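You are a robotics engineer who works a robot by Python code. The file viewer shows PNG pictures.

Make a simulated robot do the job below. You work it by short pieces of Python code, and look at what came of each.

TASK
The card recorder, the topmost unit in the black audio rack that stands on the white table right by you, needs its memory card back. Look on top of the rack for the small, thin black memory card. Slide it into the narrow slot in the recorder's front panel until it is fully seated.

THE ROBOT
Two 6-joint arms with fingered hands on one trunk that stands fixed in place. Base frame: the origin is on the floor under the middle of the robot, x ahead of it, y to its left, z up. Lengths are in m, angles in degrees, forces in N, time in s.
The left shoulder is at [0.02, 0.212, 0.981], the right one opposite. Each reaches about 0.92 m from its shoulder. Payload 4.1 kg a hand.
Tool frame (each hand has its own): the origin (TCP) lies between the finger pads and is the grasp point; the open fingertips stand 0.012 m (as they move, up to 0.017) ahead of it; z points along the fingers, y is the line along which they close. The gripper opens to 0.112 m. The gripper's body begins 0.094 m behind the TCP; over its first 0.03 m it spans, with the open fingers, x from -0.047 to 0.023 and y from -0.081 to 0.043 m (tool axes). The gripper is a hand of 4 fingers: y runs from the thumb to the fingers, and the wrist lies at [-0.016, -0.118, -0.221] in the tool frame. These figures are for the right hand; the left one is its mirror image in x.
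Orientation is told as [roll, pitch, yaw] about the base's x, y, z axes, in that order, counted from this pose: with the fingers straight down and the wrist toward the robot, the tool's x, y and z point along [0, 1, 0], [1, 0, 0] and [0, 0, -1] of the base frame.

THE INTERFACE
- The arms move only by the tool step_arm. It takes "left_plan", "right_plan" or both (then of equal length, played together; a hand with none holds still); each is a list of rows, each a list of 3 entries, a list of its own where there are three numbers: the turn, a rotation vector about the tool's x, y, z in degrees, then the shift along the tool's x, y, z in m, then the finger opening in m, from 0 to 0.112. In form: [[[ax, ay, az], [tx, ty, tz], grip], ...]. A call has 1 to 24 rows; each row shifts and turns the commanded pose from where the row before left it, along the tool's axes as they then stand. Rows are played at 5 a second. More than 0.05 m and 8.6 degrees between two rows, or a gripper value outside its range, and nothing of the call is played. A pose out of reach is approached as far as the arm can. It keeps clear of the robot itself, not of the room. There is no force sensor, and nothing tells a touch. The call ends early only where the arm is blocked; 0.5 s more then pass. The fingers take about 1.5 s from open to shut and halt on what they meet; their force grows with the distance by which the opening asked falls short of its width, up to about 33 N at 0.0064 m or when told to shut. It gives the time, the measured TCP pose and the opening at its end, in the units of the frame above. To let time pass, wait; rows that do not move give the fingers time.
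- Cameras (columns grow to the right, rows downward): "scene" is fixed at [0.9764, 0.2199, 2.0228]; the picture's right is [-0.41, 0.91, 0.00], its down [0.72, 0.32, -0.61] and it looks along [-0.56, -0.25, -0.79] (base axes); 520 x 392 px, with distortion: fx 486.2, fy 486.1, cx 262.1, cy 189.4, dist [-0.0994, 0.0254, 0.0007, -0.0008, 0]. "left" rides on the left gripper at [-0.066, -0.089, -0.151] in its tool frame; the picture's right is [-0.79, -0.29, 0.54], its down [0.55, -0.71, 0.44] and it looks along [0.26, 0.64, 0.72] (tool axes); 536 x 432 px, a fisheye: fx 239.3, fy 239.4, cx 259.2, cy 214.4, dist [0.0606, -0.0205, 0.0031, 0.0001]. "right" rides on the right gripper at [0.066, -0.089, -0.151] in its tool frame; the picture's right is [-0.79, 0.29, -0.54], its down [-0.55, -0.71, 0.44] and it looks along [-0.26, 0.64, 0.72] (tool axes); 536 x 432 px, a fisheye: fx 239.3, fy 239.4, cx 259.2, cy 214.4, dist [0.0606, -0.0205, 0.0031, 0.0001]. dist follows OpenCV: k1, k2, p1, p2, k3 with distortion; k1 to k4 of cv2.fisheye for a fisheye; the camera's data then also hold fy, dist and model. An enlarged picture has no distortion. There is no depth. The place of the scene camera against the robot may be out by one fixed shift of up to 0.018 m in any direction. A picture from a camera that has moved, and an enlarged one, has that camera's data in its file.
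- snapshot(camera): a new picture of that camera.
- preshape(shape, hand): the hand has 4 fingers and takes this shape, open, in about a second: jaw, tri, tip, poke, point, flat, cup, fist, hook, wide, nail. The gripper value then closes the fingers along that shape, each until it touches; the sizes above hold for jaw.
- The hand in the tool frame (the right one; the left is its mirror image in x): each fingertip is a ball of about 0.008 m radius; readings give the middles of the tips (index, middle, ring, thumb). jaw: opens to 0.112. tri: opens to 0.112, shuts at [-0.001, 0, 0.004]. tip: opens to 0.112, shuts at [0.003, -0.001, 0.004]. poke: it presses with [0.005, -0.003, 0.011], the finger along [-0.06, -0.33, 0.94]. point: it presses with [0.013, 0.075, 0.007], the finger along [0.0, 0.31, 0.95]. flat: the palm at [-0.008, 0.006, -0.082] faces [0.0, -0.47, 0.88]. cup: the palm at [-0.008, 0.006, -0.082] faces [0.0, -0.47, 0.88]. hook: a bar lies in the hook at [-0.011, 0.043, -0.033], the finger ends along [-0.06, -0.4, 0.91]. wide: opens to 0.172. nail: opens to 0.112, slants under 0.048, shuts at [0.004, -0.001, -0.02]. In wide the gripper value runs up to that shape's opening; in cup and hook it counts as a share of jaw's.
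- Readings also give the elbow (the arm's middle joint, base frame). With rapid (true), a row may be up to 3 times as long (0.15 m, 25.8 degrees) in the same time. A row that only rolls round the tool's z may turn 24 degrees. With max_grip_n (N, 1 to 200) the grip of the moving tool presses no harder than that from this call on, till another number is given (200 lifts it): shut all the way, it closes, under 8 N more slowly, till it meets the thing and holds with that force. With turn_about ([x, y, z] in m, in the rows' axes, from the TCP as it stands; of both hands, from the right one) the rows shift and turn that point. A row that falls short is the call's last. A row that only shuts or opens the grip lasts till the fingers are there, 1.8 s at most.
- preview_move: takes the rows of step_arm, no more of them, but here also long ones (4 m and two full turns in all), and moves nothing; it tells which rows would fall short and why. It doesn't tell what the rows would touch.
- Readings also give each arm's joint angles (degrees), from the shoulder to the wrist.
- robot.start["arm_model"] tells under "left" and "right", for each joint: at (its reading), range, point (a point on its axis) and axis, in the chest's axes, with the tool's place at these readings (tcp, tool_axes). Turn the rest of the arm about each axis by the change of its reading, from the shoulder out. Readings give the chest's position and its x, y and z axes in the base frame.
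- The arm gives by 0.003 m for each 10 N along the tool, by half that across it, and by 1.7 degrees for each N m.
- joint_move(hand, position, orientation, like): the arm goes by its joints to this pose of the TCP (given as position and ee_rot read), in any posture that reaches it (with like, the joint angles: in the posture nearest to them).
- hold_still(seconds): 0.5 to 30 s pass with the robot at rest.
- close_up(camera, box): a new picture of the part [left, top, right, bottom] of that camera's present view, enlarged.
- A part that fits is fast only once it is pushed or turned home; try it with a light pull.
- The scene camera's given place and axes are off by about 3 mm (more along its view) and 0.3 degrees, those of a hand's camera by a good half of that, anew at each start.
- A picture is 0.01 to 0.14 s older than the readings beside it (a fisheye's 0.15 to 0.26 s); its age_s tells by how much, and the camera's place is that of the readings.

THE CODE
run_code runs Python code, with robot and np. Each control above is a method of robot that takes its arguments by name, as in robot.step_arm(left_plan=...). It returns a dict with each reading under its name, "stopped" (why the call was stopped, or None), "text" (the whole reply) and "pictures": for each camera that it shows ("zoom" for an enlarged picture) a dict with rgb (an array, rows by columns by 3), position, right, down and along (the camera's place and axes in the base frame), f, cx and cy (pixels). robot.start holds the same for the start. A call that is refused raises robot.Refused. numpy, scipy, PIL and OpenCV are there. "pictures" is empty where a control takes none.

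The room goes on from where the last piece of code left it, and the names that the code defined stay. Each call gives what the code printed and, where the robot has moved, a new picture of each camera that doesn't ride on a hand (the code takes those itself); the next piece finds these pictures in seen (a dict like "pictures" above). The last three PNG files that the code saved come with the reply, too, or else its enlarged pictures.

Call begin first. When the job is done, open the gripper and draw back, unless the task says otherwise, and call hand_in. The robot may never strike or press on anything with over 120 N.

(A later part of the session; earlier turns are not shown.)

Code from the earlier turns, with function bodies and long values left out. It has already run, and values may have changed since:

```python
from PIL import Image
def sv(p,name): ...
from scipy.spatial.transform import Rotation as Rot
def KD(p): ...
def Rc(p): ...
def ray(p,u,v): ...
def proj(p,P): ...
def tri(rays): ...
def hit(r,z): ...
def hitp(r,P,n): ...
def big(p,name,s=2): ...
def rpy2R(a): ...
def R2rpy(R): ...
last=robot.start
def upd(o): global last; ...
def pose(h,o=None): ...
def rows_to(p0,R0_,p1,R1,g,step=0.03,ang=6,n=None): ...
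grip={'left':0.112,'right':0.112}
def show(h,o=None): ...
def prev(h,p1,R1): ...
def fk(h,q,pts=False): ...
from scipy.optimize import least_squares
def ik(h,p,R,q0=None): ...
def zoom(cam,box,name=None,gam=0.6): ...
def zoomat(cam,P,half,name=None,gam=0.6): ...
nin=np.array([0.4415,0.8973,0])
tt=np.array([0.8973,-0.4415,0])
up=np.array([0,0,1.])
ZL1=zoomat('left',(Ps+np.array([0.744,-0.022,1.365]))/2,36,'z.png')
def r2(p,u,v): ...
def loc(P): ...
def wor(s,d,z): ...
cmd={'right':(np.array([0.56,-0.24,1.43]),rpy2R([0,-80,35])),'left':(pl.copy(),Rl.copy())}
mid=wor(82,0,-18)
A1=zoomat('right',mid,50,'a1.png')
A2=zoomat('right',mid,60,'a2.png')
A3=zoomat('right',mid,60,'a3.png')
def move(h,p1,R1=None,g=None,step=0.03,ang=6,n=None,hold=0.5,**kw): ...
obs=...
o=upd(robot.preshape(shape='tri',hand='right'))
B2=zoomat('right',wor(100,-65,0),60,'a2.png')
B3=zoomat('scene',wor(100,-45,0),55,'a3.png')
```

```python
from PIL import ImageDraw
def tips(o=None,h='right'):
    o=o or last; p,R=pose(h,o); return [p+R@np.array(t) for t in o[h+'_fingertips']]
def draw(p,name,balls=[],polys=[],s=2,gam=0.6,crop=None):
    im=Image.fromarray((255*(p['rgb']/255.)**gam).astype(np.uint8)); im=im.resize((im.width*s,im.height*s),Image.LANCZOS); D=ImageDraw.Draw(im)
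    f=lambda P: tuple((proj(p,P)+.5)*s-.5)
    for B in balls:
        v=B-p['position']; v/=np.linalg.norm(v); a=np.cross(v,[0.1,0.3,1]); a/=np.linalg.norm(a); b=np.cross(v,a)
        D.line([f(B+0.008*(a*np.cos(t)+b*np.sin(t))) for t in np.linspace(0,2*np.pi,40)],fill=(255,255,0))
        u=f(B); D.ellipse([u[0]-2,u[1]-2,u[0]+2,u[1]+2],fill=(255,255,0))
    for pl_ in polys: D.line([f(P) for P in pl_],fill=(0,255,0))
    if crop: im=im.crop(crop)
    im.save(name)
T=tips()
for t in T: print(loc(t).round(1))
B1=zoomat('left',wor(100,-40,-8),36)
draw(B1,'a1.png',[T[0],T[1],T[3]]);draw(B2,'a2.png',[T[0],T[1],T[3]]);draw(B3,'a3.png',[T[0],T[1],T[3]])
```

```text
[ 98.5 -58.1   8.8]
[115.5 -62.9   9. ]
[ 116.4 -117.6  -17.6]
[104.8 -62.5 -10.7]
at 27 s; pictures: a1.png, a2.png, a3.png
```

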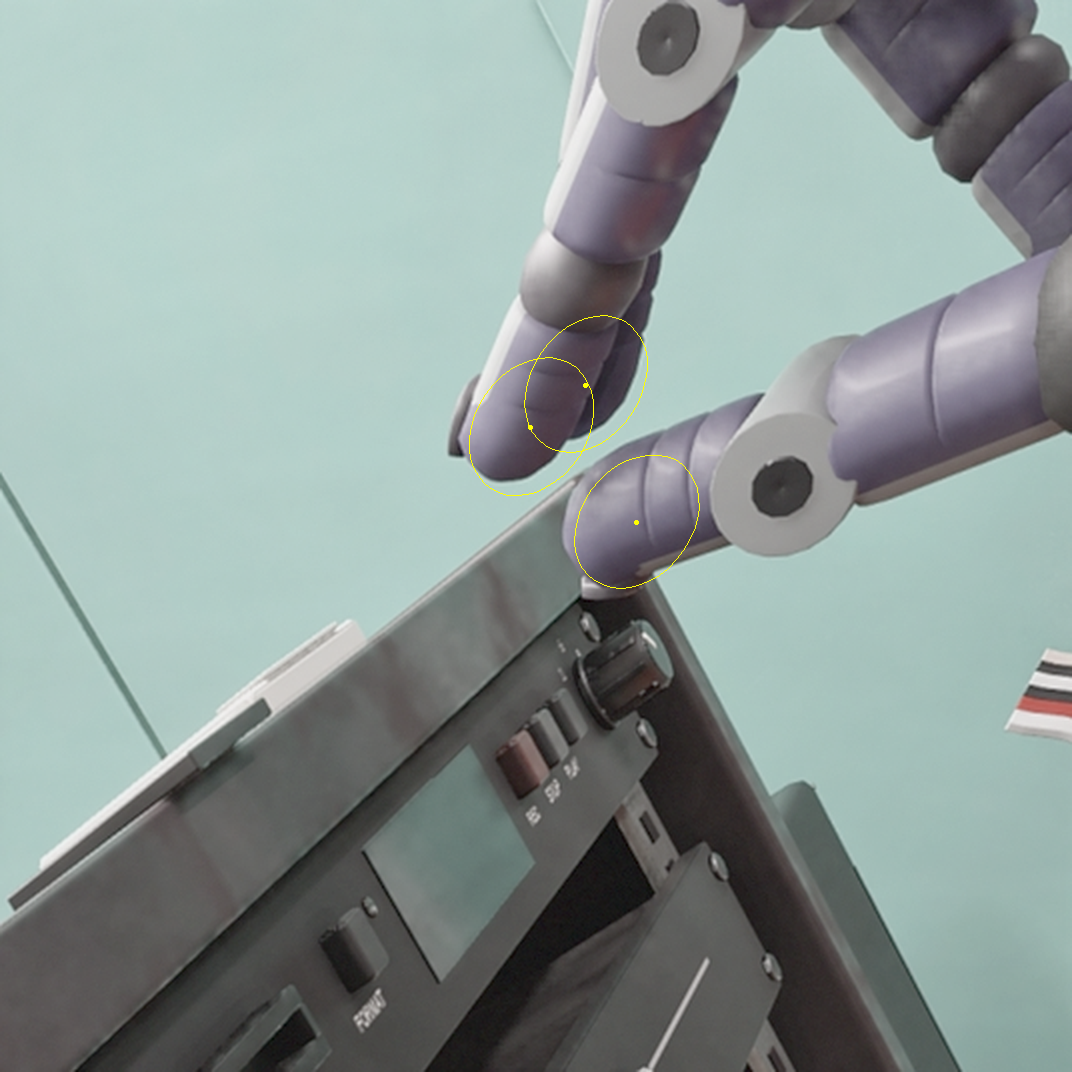

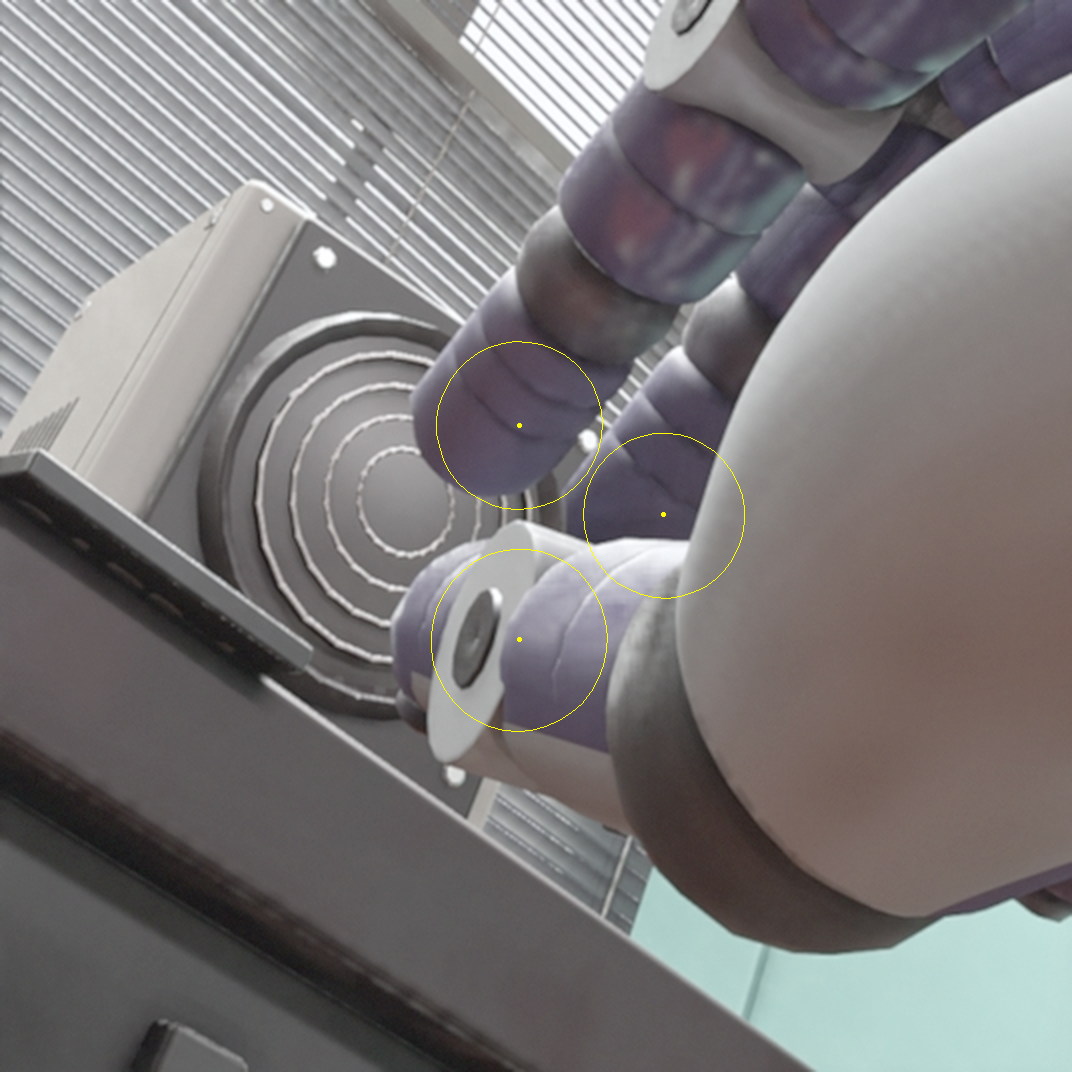

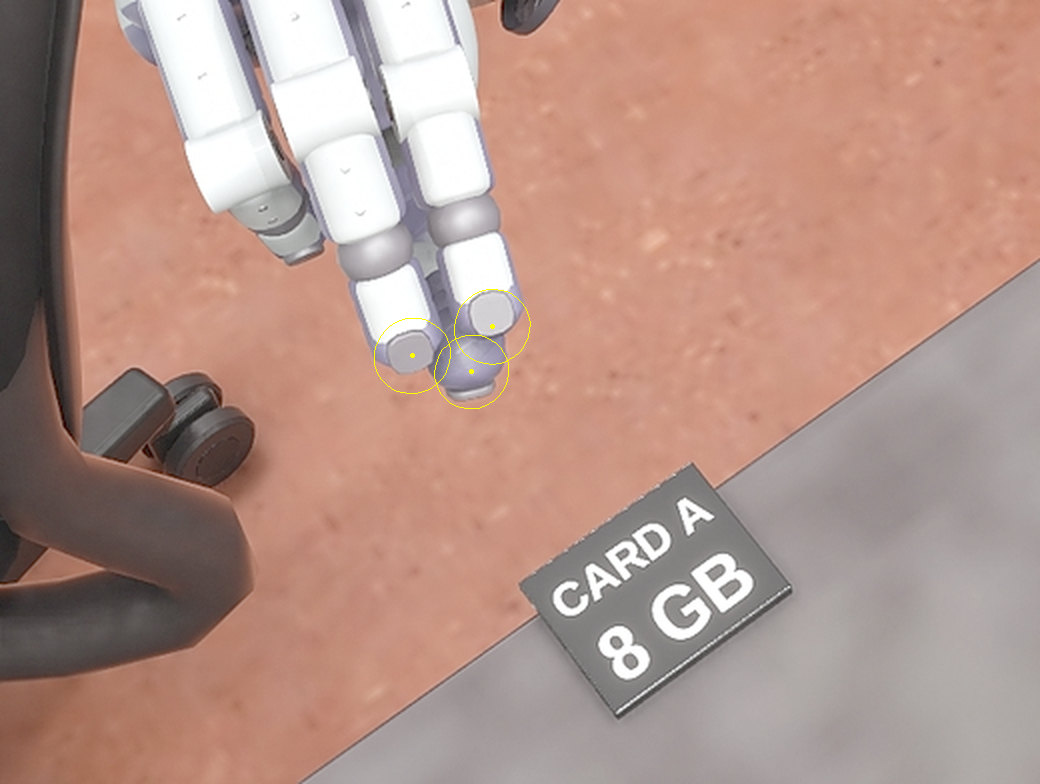

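```python
LFIX={k:np.array(ZL1[k]) for k in ['position','right','down','along']}
def corr(p,cam,x,dv=None):
    q=dict(p)
    if cam=='left': q.update(LFIX)
    R=Rc(q); u,_,vt=np.linalg.svd(R); R=u@vt
    pos=np.array(q['position'])+R@x[:3]/1000; R=R@Rot.from_rotvec(x[3:6],degrees=True).as_matrix()
    if dv is not None: pos=pos+dv[:3]/1000; R=Rot.from_rotvec(dv[3:],degrees=True).as_matrix()@R
    q['position']=pos; q['right'],q['down'],q['along']=R.T
    return q
views={'A1':(A1,'right'),'A2':(A2,'right'),'A3':(A3,'right'),'B2':(B2,'right'),'ZL1':(ZL1,'left'),'B1':(B1,'left'),'B3':(B3,'scene')}
nm={id(v[0]):k for k,v in views.items()}
O=[]
for k,v in obs.items():
    for p,u,w in v: O.append((k,nm[id(p)],u,w,1.5))
for k,u,w in [('cTL',191,753),('cBL',200,770),('cTR',263,698),('cBR',271,713),('led',370,907),('disp',365,852),('bTR',290,985),('cbackL',9,900)]: O.append((k,'B1',u,w,1.5))
for k,u,w in [('cTL',692,462),('cTR',519,582),('cbackL',792,587),('cbackR',616,713)]: O.append((k,'B3',u,w,1.5))
for k,u,w in [('cTL',38,449),('cTR',314,651),('cBR',303,669)]: O.append((k,'B2',u,w,2))
fixed={'i':T[0],'m':T[1],'th':T[3]}
O+=[('i','B1',519,418,4),('th','B1',625,513,4),('i','B2',491,415,4),('th','B2',486,629,6),('i','B3',487,315,4),('m','B3',405,343,4),('th','B3',469,358,4)]
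names=sorted({o[0] for o in O if o[0] not in fixed})
P0={k:(tri([r2(*a) for a in obs[k]])[0] if k in obs else wor(121,30,0)) for k in names}
rv=['A1','A2','A3']
def unpack(x):
    C={'right':x[0:6],'left':x[6:12],'scene':x[12:18]}
    dv={k:x[18+6*i:24+6*i] for i,k in enumerate(rv)}
    P={k:wor(*x[36+3*i:39+3*i]) for i,k in enumerate(names)}; P.update(fixed)
    return C,dv,P
def res(x):
    C,dv,P=unpack(x); V={k:corr(p,c,C[c],dv.get(k)) for k,(p,c) in views.items()}
    r=[((proj(V[v],P[k])+.5)*2-.5-np.array([u,w]))/s for k,v,u,w,s in O]
    r+=[C['right']/[2,2,2,.2,.2,.2],C['left']/[2.5,2.5,2.5,.25,.25,.25],C['scene']/[8,8,8,.3,.3,.3]]+[dv[k]/[.8,.8,.8,.1,.1,.1] for k in rv]
    r.append(np.array([(P['cbackR'][2]-P['cbackL'][2])*1000/0.3]))
    return np.concatenate(r)
x0=np.r_[np.zeros(36),np.concatenate([loc(P0[k]) for k in names])]
s=least_squares(res,x0); CAL,dv,PP=unpack(s.x)
print(np.sqrt(np.mean(s.fun**2)),CAL,dv)
for k in names: print(k,loc(PP[k]).round(1))
for o_,r_ in zip(O,s.fun[:2*len(O)].reshape(-1,2)):
    if np.abs(r_).max()>1.5: print(o_,r_)
def cal(p,cam): return corr(p,cam,CAL[cam])
zt=loc(PP['cBL'])[2]
for px in [(302,783),(535,617),(716,488),(1039,260)]: print('edge',loc(hit(r2(cal(B3,'scene'),*px),wor(0,0,zt)[2])).round(1))
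```

```text
0.6980975328127034 {'right': array([ 2.163 ,  1.3336,  3.5518, -0.0106,  0.0901,  0.1357]), 'left': array([ 0.7967,  2.5534, -1.0701,  0.0434,  0.0796, -0.0536]), 'scene': array([0.4932, 4.4381, 2.021 , 0.0223, 0.0371, 0.0874])} {'A1': array([ 0.8664,  0.4185,  0.5002,  0.0206, -0.0647,  0.004 ]), 'A2': array([-0.288 , -0.0815, -0.1208,  0.0497,  0.0582, -0.0004]), 'A3': array([ 1.0487, -0.067 , -1.3429, -0.0818,  0.0841, -0.0553])}
bBL [ 41.7   3.9 -51.3]
bBR [ 93.6   4.1 -51.3]
bTL [ 42.    3.9 -38.7]
bTR [ 93.9   4.3 -38.6]
cBL [83.4 -3.7 -1.9]
cBR [125.8  -3.8  -1.6]
cTL [83.4 -3.8  1.1]
cTR [126.1  -3.8   1.3]
cbackL [83.7 32.3  1.2]
cbackR [126.5  32.1   1.2]
disp [181.5  11.5 -32.4]
led [168.2  11.5 -41. ]
('bBR', 'A2', 499, 757, 1.5) [-1.9104  0.4469]
('cBL', 'ZL1', 429, 473, 1.5) [ 1.6602 -0.1134]
('cTL', 'B1', 191, 753, 1.5) [-2.0637  0.5383]
('cBL', 'B1', 200, 770, 1.5) [-1.5312  0.7126]
('cbackL', 'B1', 9, 900, 1.5) [-1.5175 -0.1962]
edge [182.4   2.9  -1.9]
edge [127.4   2.9  -1.9]
edge [82.3  2.8 -1.9]
edge [-3.9  3.1 -1.9]
at 27 s; pictures: none, as the robot has not moved
```

```python
move('right',wor(100,-65,0),rpy2R([0,-66,48]),g=0.07,hold=1.0); print(last['right_fingertips'])
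Rd=rpy2R([0,-66,48])
ft=np.array(last['right_fingertips']); fm=(ft[0]+ft[1])/2
pd=wor(105,21,19)-Rd@fm
print(loc(pd),ik('right',pd,Rd),[loc(pd+Rd@t).round(1) for t in ft])
pd2=wor(105,21,8)-Rd@fm
print(ik('right',pd2,Rd))
```

```text
t 29.1 right [0.7158, -0.0729, 1.3628] [-0.3, -65.8, 48.3] open 0.0699 J [-7.0, 39.5, 0.0, 50.5, -93.5, -42.3, 79.2] elbow [0.2831, -0.2743, 1.2408] stopped None
  loc [101.  -65.   -1.1] err mm (s,d,z) [ 1.   0.  -1.1] deg [-0.23  0.04  0.03]
[[0.0103, 0.0428, 0.0052], [-0.0106, 0.0431, 0.004], [-0.0264, -0.0211, -0.0459], [0.0004, -0.044, 0.0028]]
[ 98.9615   0.1889 -18.3658] (array([-11.5,  47.9,   0. ,  41.4, -94.4, -37.9,  80.6]), 0.0) [array([95.1, 24.3, 18.6]), array([114.9,  17.7,  19.4]), array([110.6, -55.6, -19. ]), array([ 94.4, -14.5, -59.7])]
(array([-11.7,  46.1,   0. ,  47.3, -89.2, -37.6,  74. ]), 0.0)
at 29 s; pictures: scene
```

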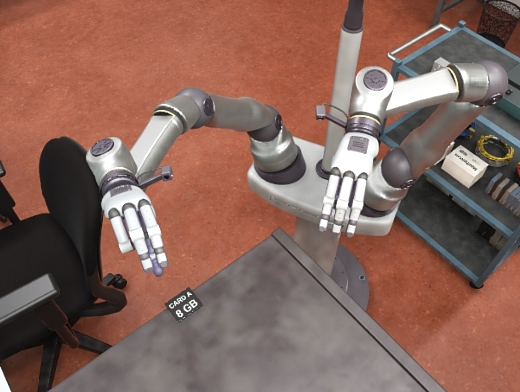

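```python
dv_=Rd@(ft[0]-ft[1]); hdir=np.array([np.cos(np.radians(48)),np.sin(np.radians(48)),0])
ang_=np.arctan2(dv_[2],np.hypot(dv_[0],dv_[1]))
Rd=Rot.from_rotvec(-ang_*hdir).as_matrix()@Rd
pd=wor(105,21,19)-Rd@fm
print([loc(pd+Rd@t).round(1) for t in ft])
move('right',pd-0.04*nin+0.005*up,Rd)
move('right',pd,Rd,step=0.01)
def rect(s0,s1,d0,d1,z): return [wor(s0,d0,z),wor(s1,d0,z),wor(s1,d1,z),wor(s0,d1,z),wor(s0,d0,z)]
def czoom(cam,P,half):
    return cal(zoomat(cam,P,half),cam)
def look(P,polys=[],halfs=(36,50,36),balls=True):
    T=tips(); b=[T[0],T[1],T[3]] if balls else []
    print('tips',[loc(t).round(1) for t in T])
    out=[]
    for cam,h,n in zip(['left','right','scene'],halfs,['a1.png','a2.png','a3.png']):
        q=czoom(cam,P,h); draw(q,n,b,polys); out.append(q)
    return out
V=look(wor(105,5,0),[rect(83.5,126.3,-3.8,32.2,1.25)])
```

```text
[array([95.1, 24.3, 19. ]), array([114.9,  17.7,  19. ]), array([109.3, -55.2, -19.9]), array([ 91.6, -13.7, -59.6])]
t 30.2 right [0.7232, -0.0499, 1.3481] [4.2, -65.6, 44.2] open 0.0699 J [-9.1, 40.4, 0.0, 53.3, -89.1, -39.7, 75.4] elbow [0.2857, -0.2613, 1.2402] stopped None
  loc [ 97.5 -41.1 -15.8] err mm (s,d,z) [-0.2 -1.7 -2.5] deg [-0.49 -0.03  0.04]
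t 32.0 right [0.7418, -0.0136, 1.3445] [4.2, -65.7, 44.2] open 0.0699 J [-11.5, 47.6, 0.0, 41.9, -94.3, -37.5, 82.1] elbow [0.3118, -0.2295, 1.2118] stopped None
  loc [ 98.1  -0.3 -19.4] err mm (s,d,z) [ 0.5 -0.9 -1.1] deg [-0.42 -0.1   0.04]
tips [array([95.3, 23.7, 17.8]), array([115.2,  17. ,  17.9]), array([109.8, -56.1, -20.6]), array([ 92.3, -14.8, -60.6])]
at 32 s; pictures: scene, a1.png, a2.png, a3.png
```

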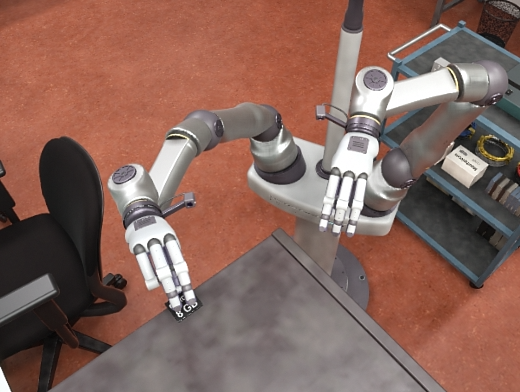

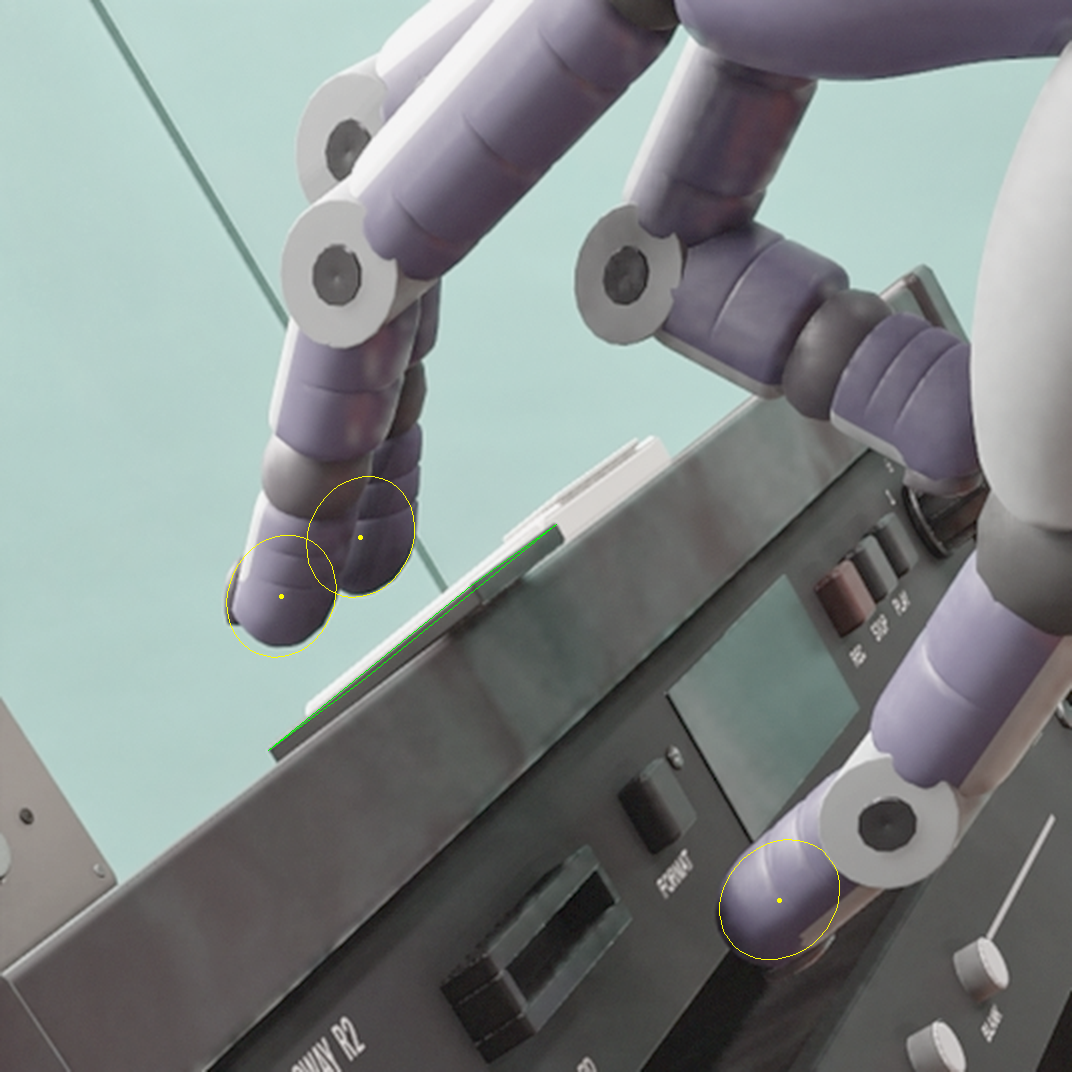

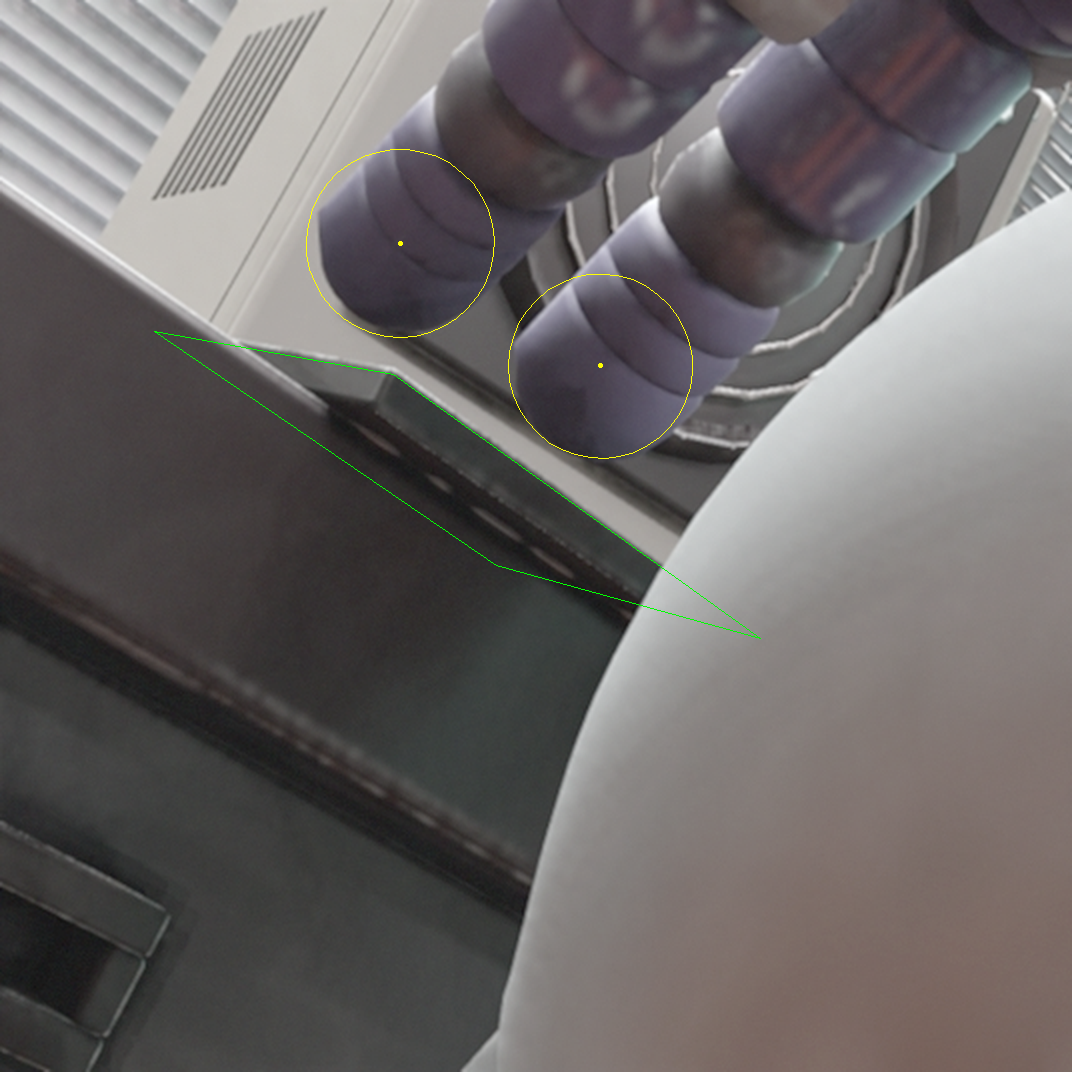

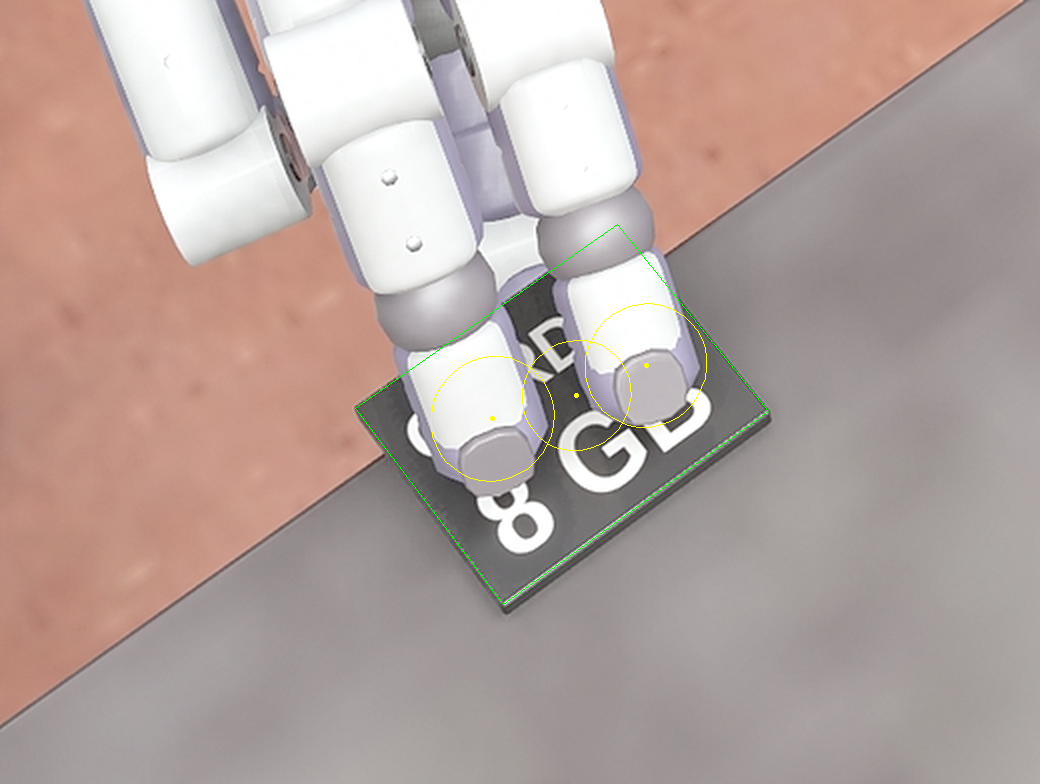

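```python
def nudge(s=0,d=0,z=0,h='right',**kw):
    kw.setdefault('step',0.002)
    o=move(h,cmd[h][0]+(s*tt+d*nin+z*up)/1000,**kw)
    print('  ft',last[h+'_fingertips'],'tips',[loc(t).round(1) for t in np.array(tips())[[0,1,3]]])
    return o
nudge(z=-7); nudge(z=-1.5); nudge(z=-1.0)
V=look(wor(105,5,0),[rect(83.5,126.3,-3.8,32.2,1.25)],balls=False)
```

```text
t 33.6 right [0.7432, -0.0131, 1.3382] [4.2, -65.7, 44.2] open 0.0699 J [-11.6, 46.5, 0.0, 45.6, -90.9, -37.3, 77.8] elbow [0.306, -0.2342, 1.2161] stopped None
  loc [ 99.2   0.8 -25.7] err mm (s,d,z) [ 1.5  0.2 -0.4] deg [-0.42 -0.1   0.04]
  ft [[0.0103, 0.0428, 0.0052], [-0.0106, 0.0431, 0.004], [-0.0264, -0.0211, -0.0459], [0.0004, -0.044, 0.0028]] tips [array([96.4, 24.7, 11.5]), array([116.2,  18.1,  11.6]), array([ 93.4, -13.7, -66.9])]
t 34.7 right [0.7425, -0.0136, 1.3354] [4.1, -65.7, 44.2] open 0.0698 J [-11.6, 46.3, 0.0, 46.5, -90.1, -37.2, 76.8] elbow [0.308, -0.2351, 1.2169] stopped None
  loc [ 98.8  -0.  -28.5] err mm (s,d,z) [ 1.1 -0.6 -1.7] deg [-0.45 -0.13 -0.05]
  ft [[0.0103, 0.0428, 0.0052], [-0.0106, 0.0431, 0.004], [-0.0264, -0.0211, -0.0459], [0.0004, -0.044, 0.0028]] tips [array([96. , 24. ,  8.7]), array([115.8,  17.3,   8.8]), array([ 93. , -14.5, -69.7])]
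t 35.4 right [0.7425, -0.0135, 1.3354] [4.2, -65.7, 44.3] open 0.0698 J [-11.6, 46.3, 0.0, 46.4, -90.1, -37.2, 76.8] elbow [0.308, -0.2351, 1.2169] stopped None
  loc [ 98.7   0.1 -28.5] err mm (s,d,z) [ 1.1 -0.5 -0.7] deg [-0.42 -0.11  0.14]
  ft [[0.0103, 0.0428, 0.0052], [-0.0106, 0.0431, 0.004], [-0.0264, -0.0211, -0.0459], [0.0004, -0.044, 0.0028]] tips [array([95.9, 24.1,  8.7]), array([115.8,  17.5,   8.8]), array([ 92.9, -14.4, -69.7])]
tips [array([95.9, 24.1,  8.7]), array([115.8,  17.5,   8.8]), array([110.5, -55.7, -29.7]), array([ 92.9, -14.4, -69.7])]
at 35 s; pictures: scene, a1.png, a2.png, a3.png
```

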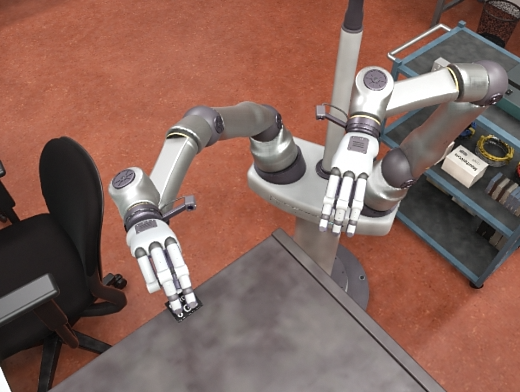

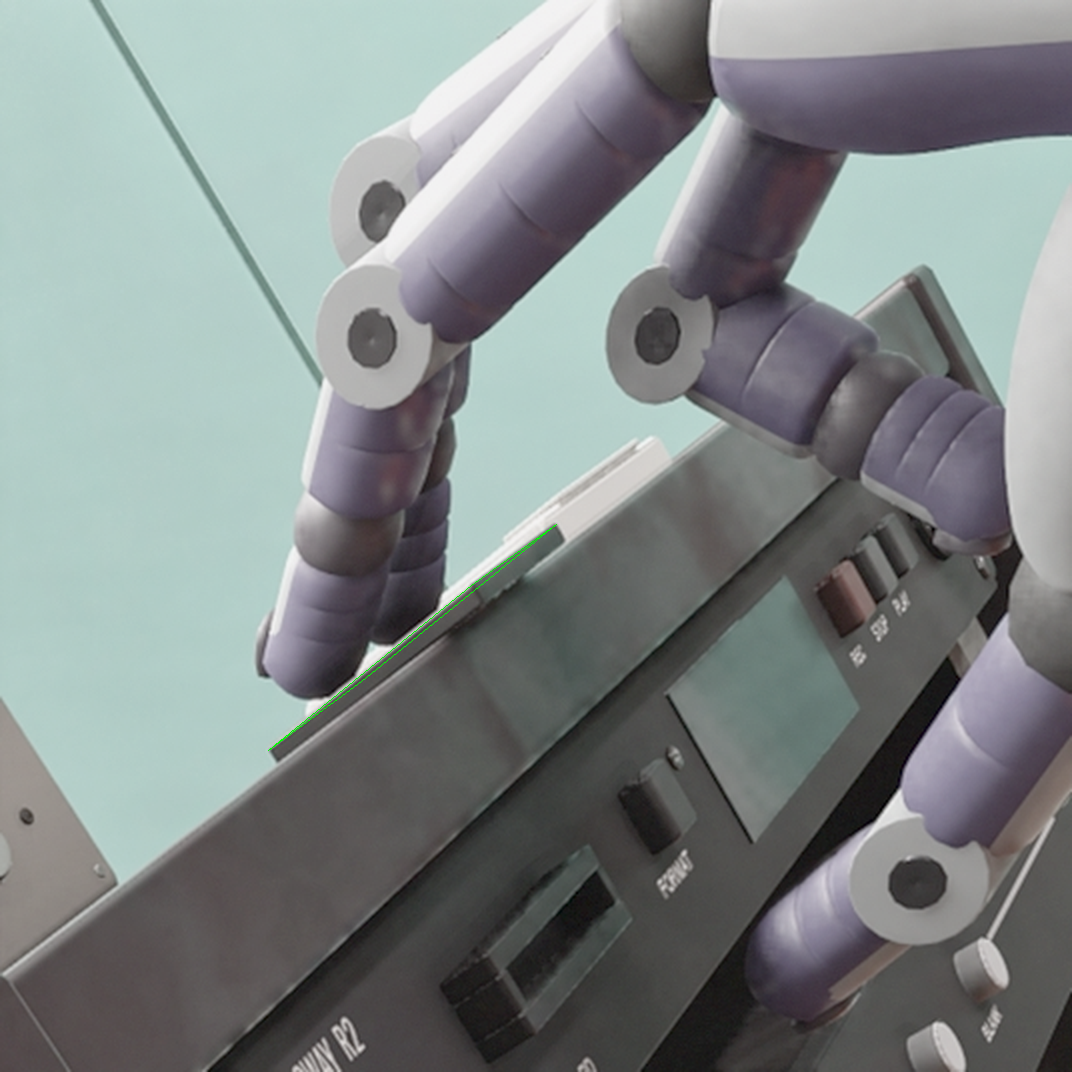

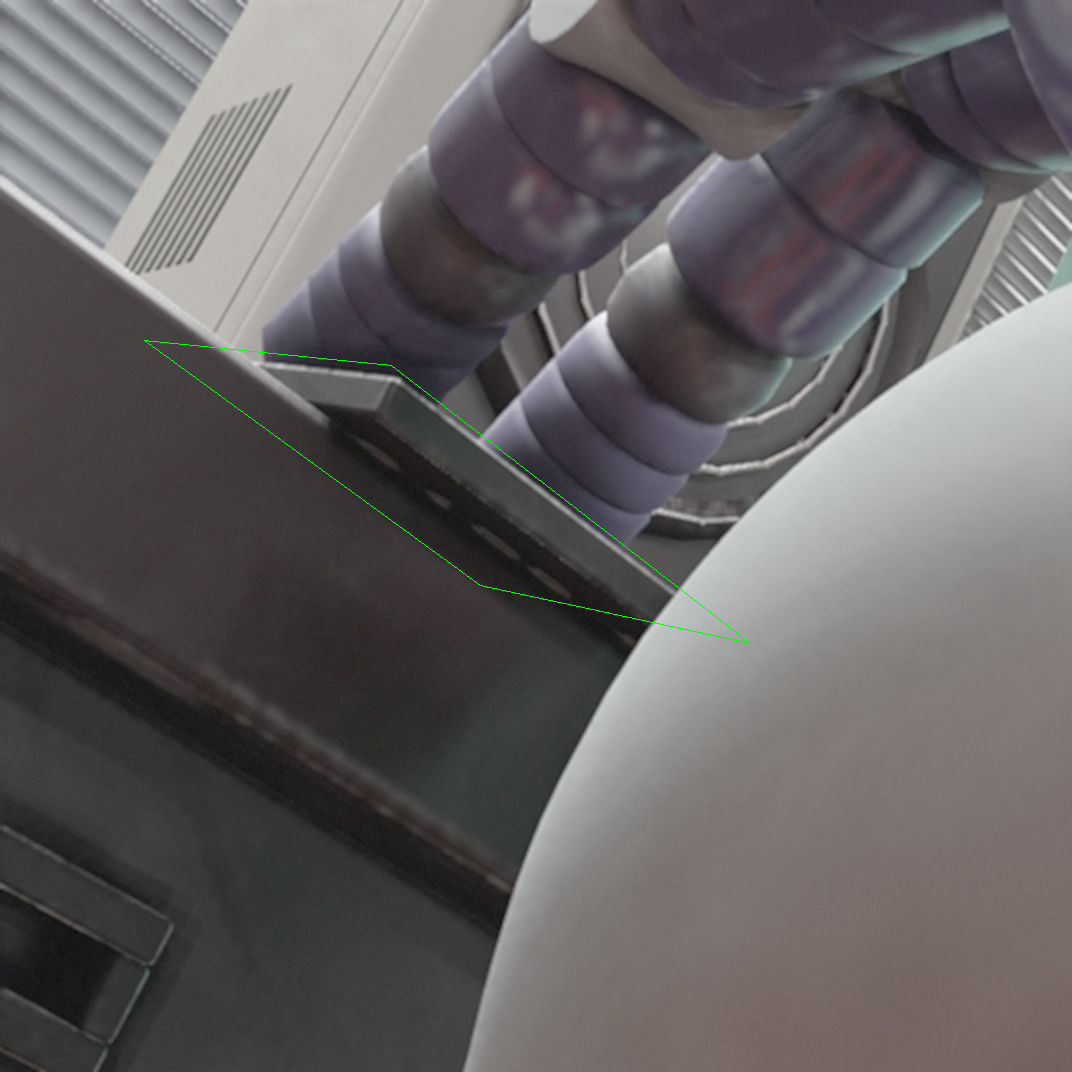

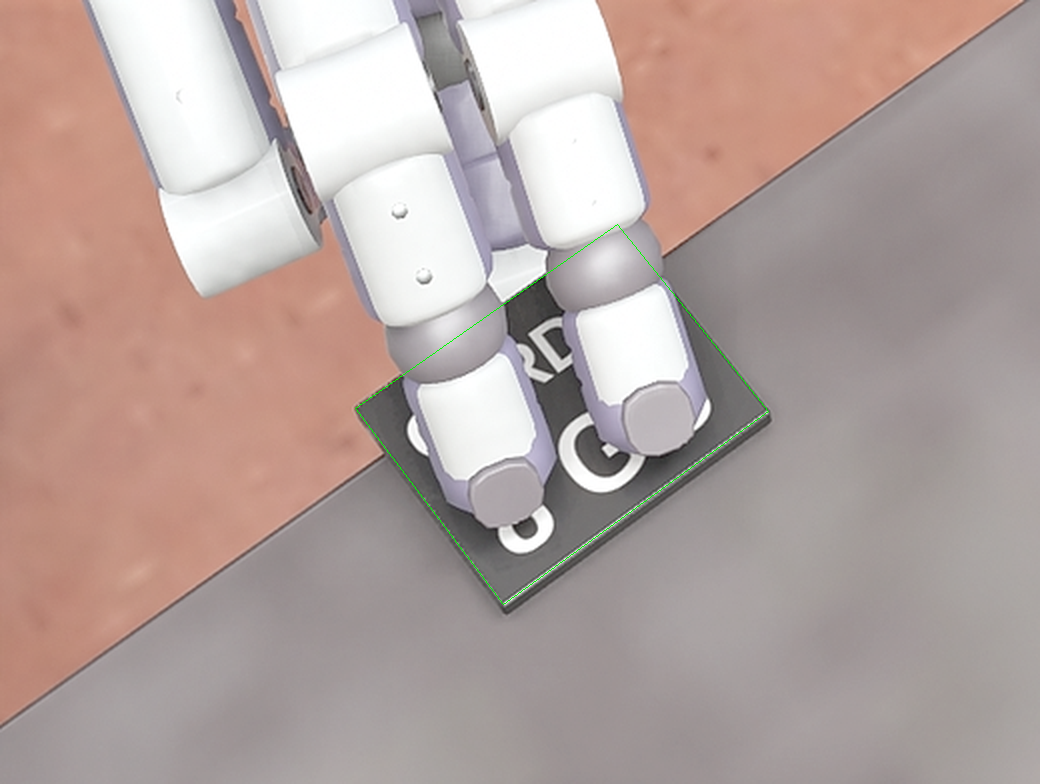

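```python
nudge(z=-1.2)
nudge(d=-3,step=0.001)
V=look(wor(105,5,0),[rect(83.5,126.3,-3.8,32.2,1.25)],balls=False)
```

```text
t 36.4 right [0.7411, -0.0145, 1.3341] [4.1, -65.9, 44.2] open 0.071 J [-11.7, 46.0, 0.0, 47.3, -89.2, -37.2, 75.7] elbow [0.305, -0.237, 1.2167] stopped None
  loc [ 97.9  -1.4 -29.8] err mm (s,d,z) [ 0.2 -2.  -0.8] deg [-0.31 -0.28 -0.05]
  ft [[0.0103, 0.0428, 0.0052], [-0.0109, 0.0436, 0.0034], [-0.0264, -0.0211, -0.0459], [0.0004, -0.044, 0.0028]] tips [array([95.1, 22.4,  7.5]), array([115.2,  15.4,   8.3]), array([ 92.1, -15.8, -71.1])]
t 38.2 right [0.7415, -0.0157, 1.3336] [4.0, -65.8, 44.5] open 0.0698 J [-11.5, 45.5, 0.0, 48.3, -88.7, -37.5, 75.0] elbow [0.3034, -0.2371, 1.2206] stopped None
  loc [ 98.8  -2.3 -30.3] err mm (s,d,z) [ 1.1  0.1 -1.3] deg [-0.41 -0.23  0.15]
  ft [[0.0096, 0.0435, 0.0039], [-0.0107, 0.043, 0.0038], [-0.0264, -0.0211, -0.0459], [0.0004, -0.044, 0.0028]] tips [array([96.3, 20.5,  8.1]), array([115.8,  14.8,   7.1]), array([ 93.1, -16.8, -71.6])]
tips [array([96.3, 20.5,  8.1]), array([115.8,  14.8,   7.1]), array([110.5, -58.1, -31.5]), array([ 93.1, -16.8, -71.6])]
at 38 s; pictures: scene, a1.png, a2.png, a3.png
```

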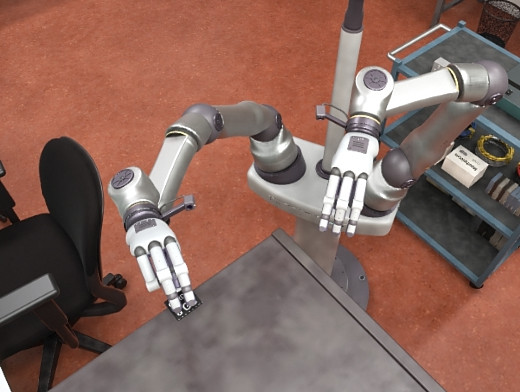

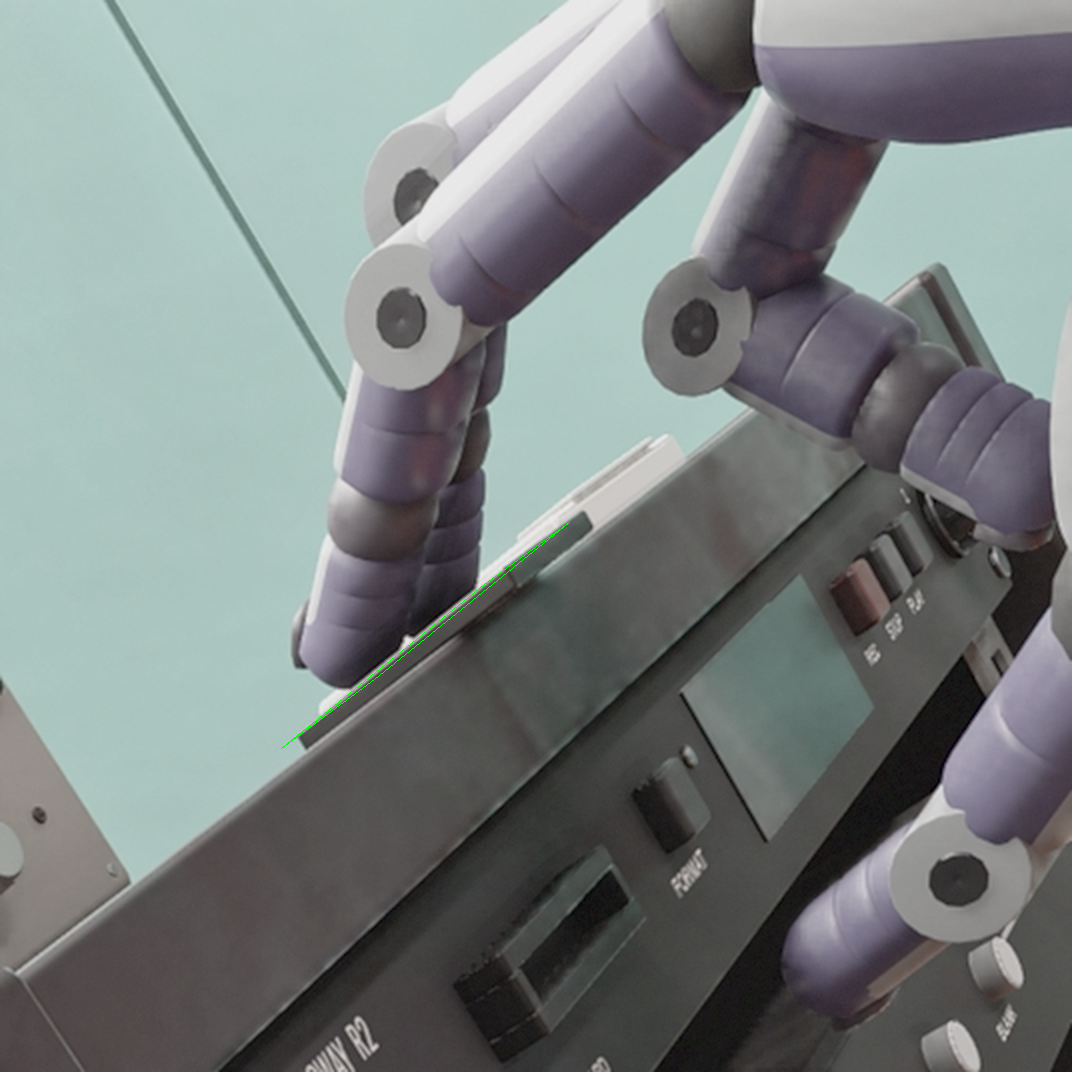

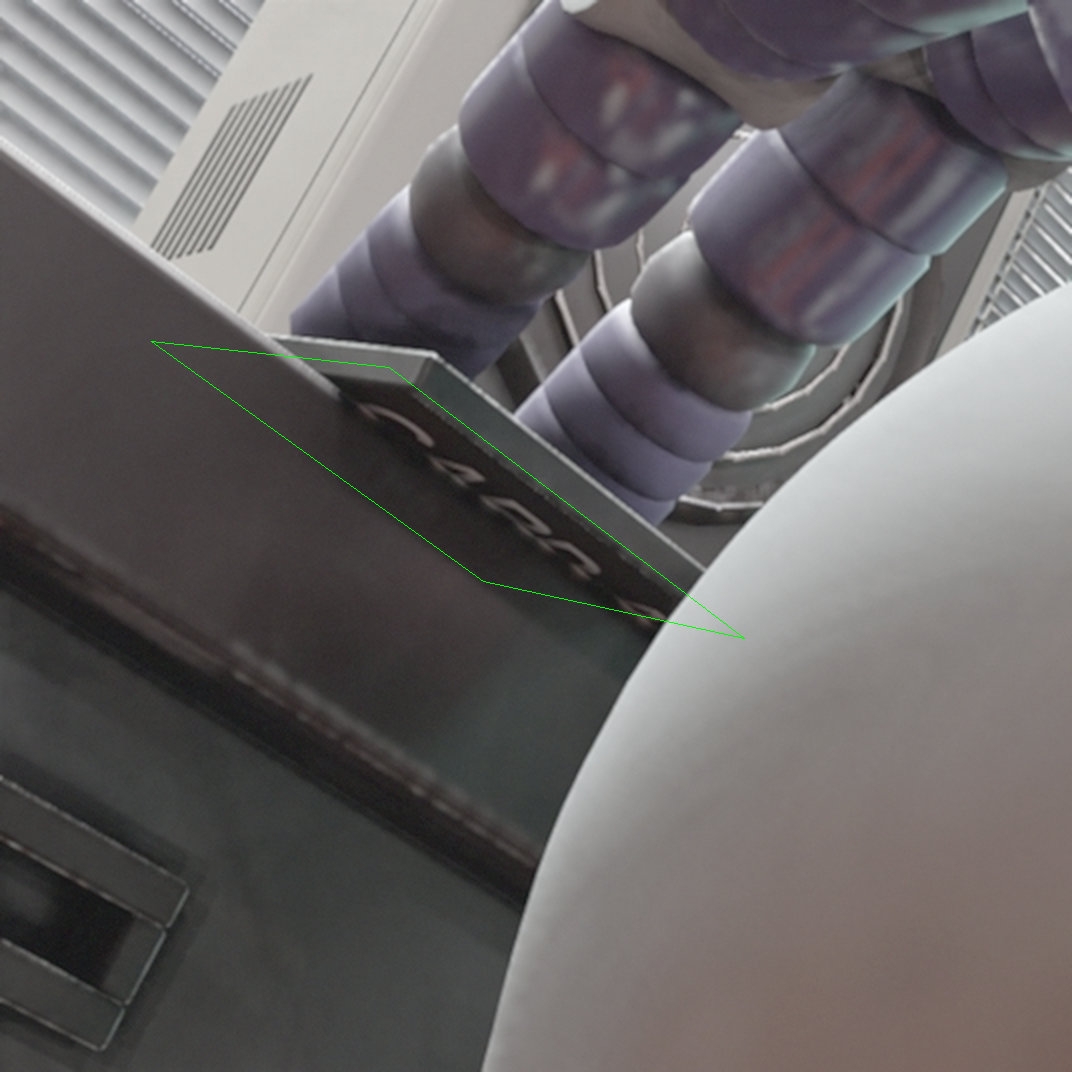

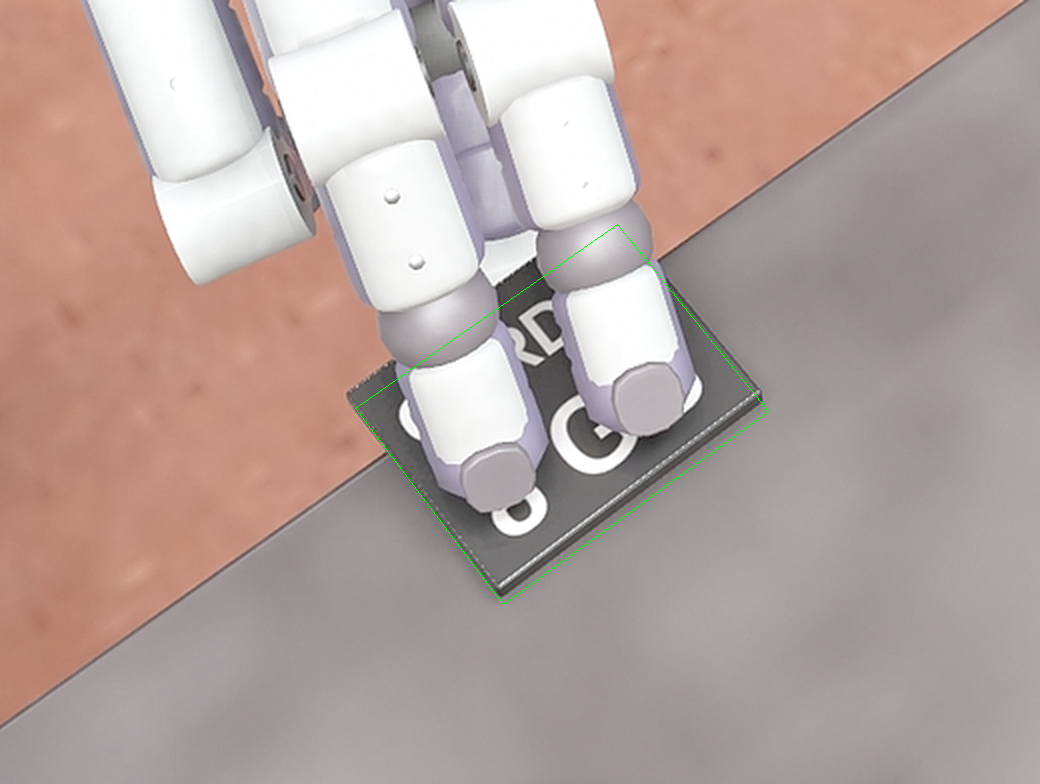

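```python
for px in [(759,391),(497,587),(346,394)]: print(loc(hit(r2(V[2],*px),wor(0,0,1.25)[2])).round(1))
nudge(d=-4.5,step=0.001)
V=look(wor(105,5,0),[rect(83.5,126.3,-11.1,25.1,1.25)],balls=False)
```

```text
[82.8 29.   1.2]
[125.6  29.6   1.2]
[126.2  -6.5   1.2]
t 40.0 right [0.7379, -0.0193, 1.334] [4.0, -66.0, 44.5] open 0.0699 J [-11.3, 44.6, 0.0, 49.8, -87.9, -37.7, 74.0] elbow [0.3015, -0.2424, 1.2246] stopped None
  loc [ 97.1  -7.2 -29.9] err mm (s,d,z) [-0.5 -0.2 -0.9] deg [-0.27 -0.38  0.15]
  ft [[0.0096, 0.0435, 0.0039], [-0.0107, 0.043, 0.0038], [-0.0264, -0.0211, -0.0459], [0.0004, -0.044, 0.0028]] tips [array([94.7, 15.6,  8.5]), array([114.1,   9.8,   7.5]), array([ 91.5, -21.5, -71.2])]
tips [array([94.7, 15.6,  8.5]), array([114.1,   9.8,   7.5]), array([108.9, -62.9, -31.3]), array([ 91.5, -21.5, -71.2])]
at 40 s; pictures: scene, a1.png, a2.png, a3.png
```

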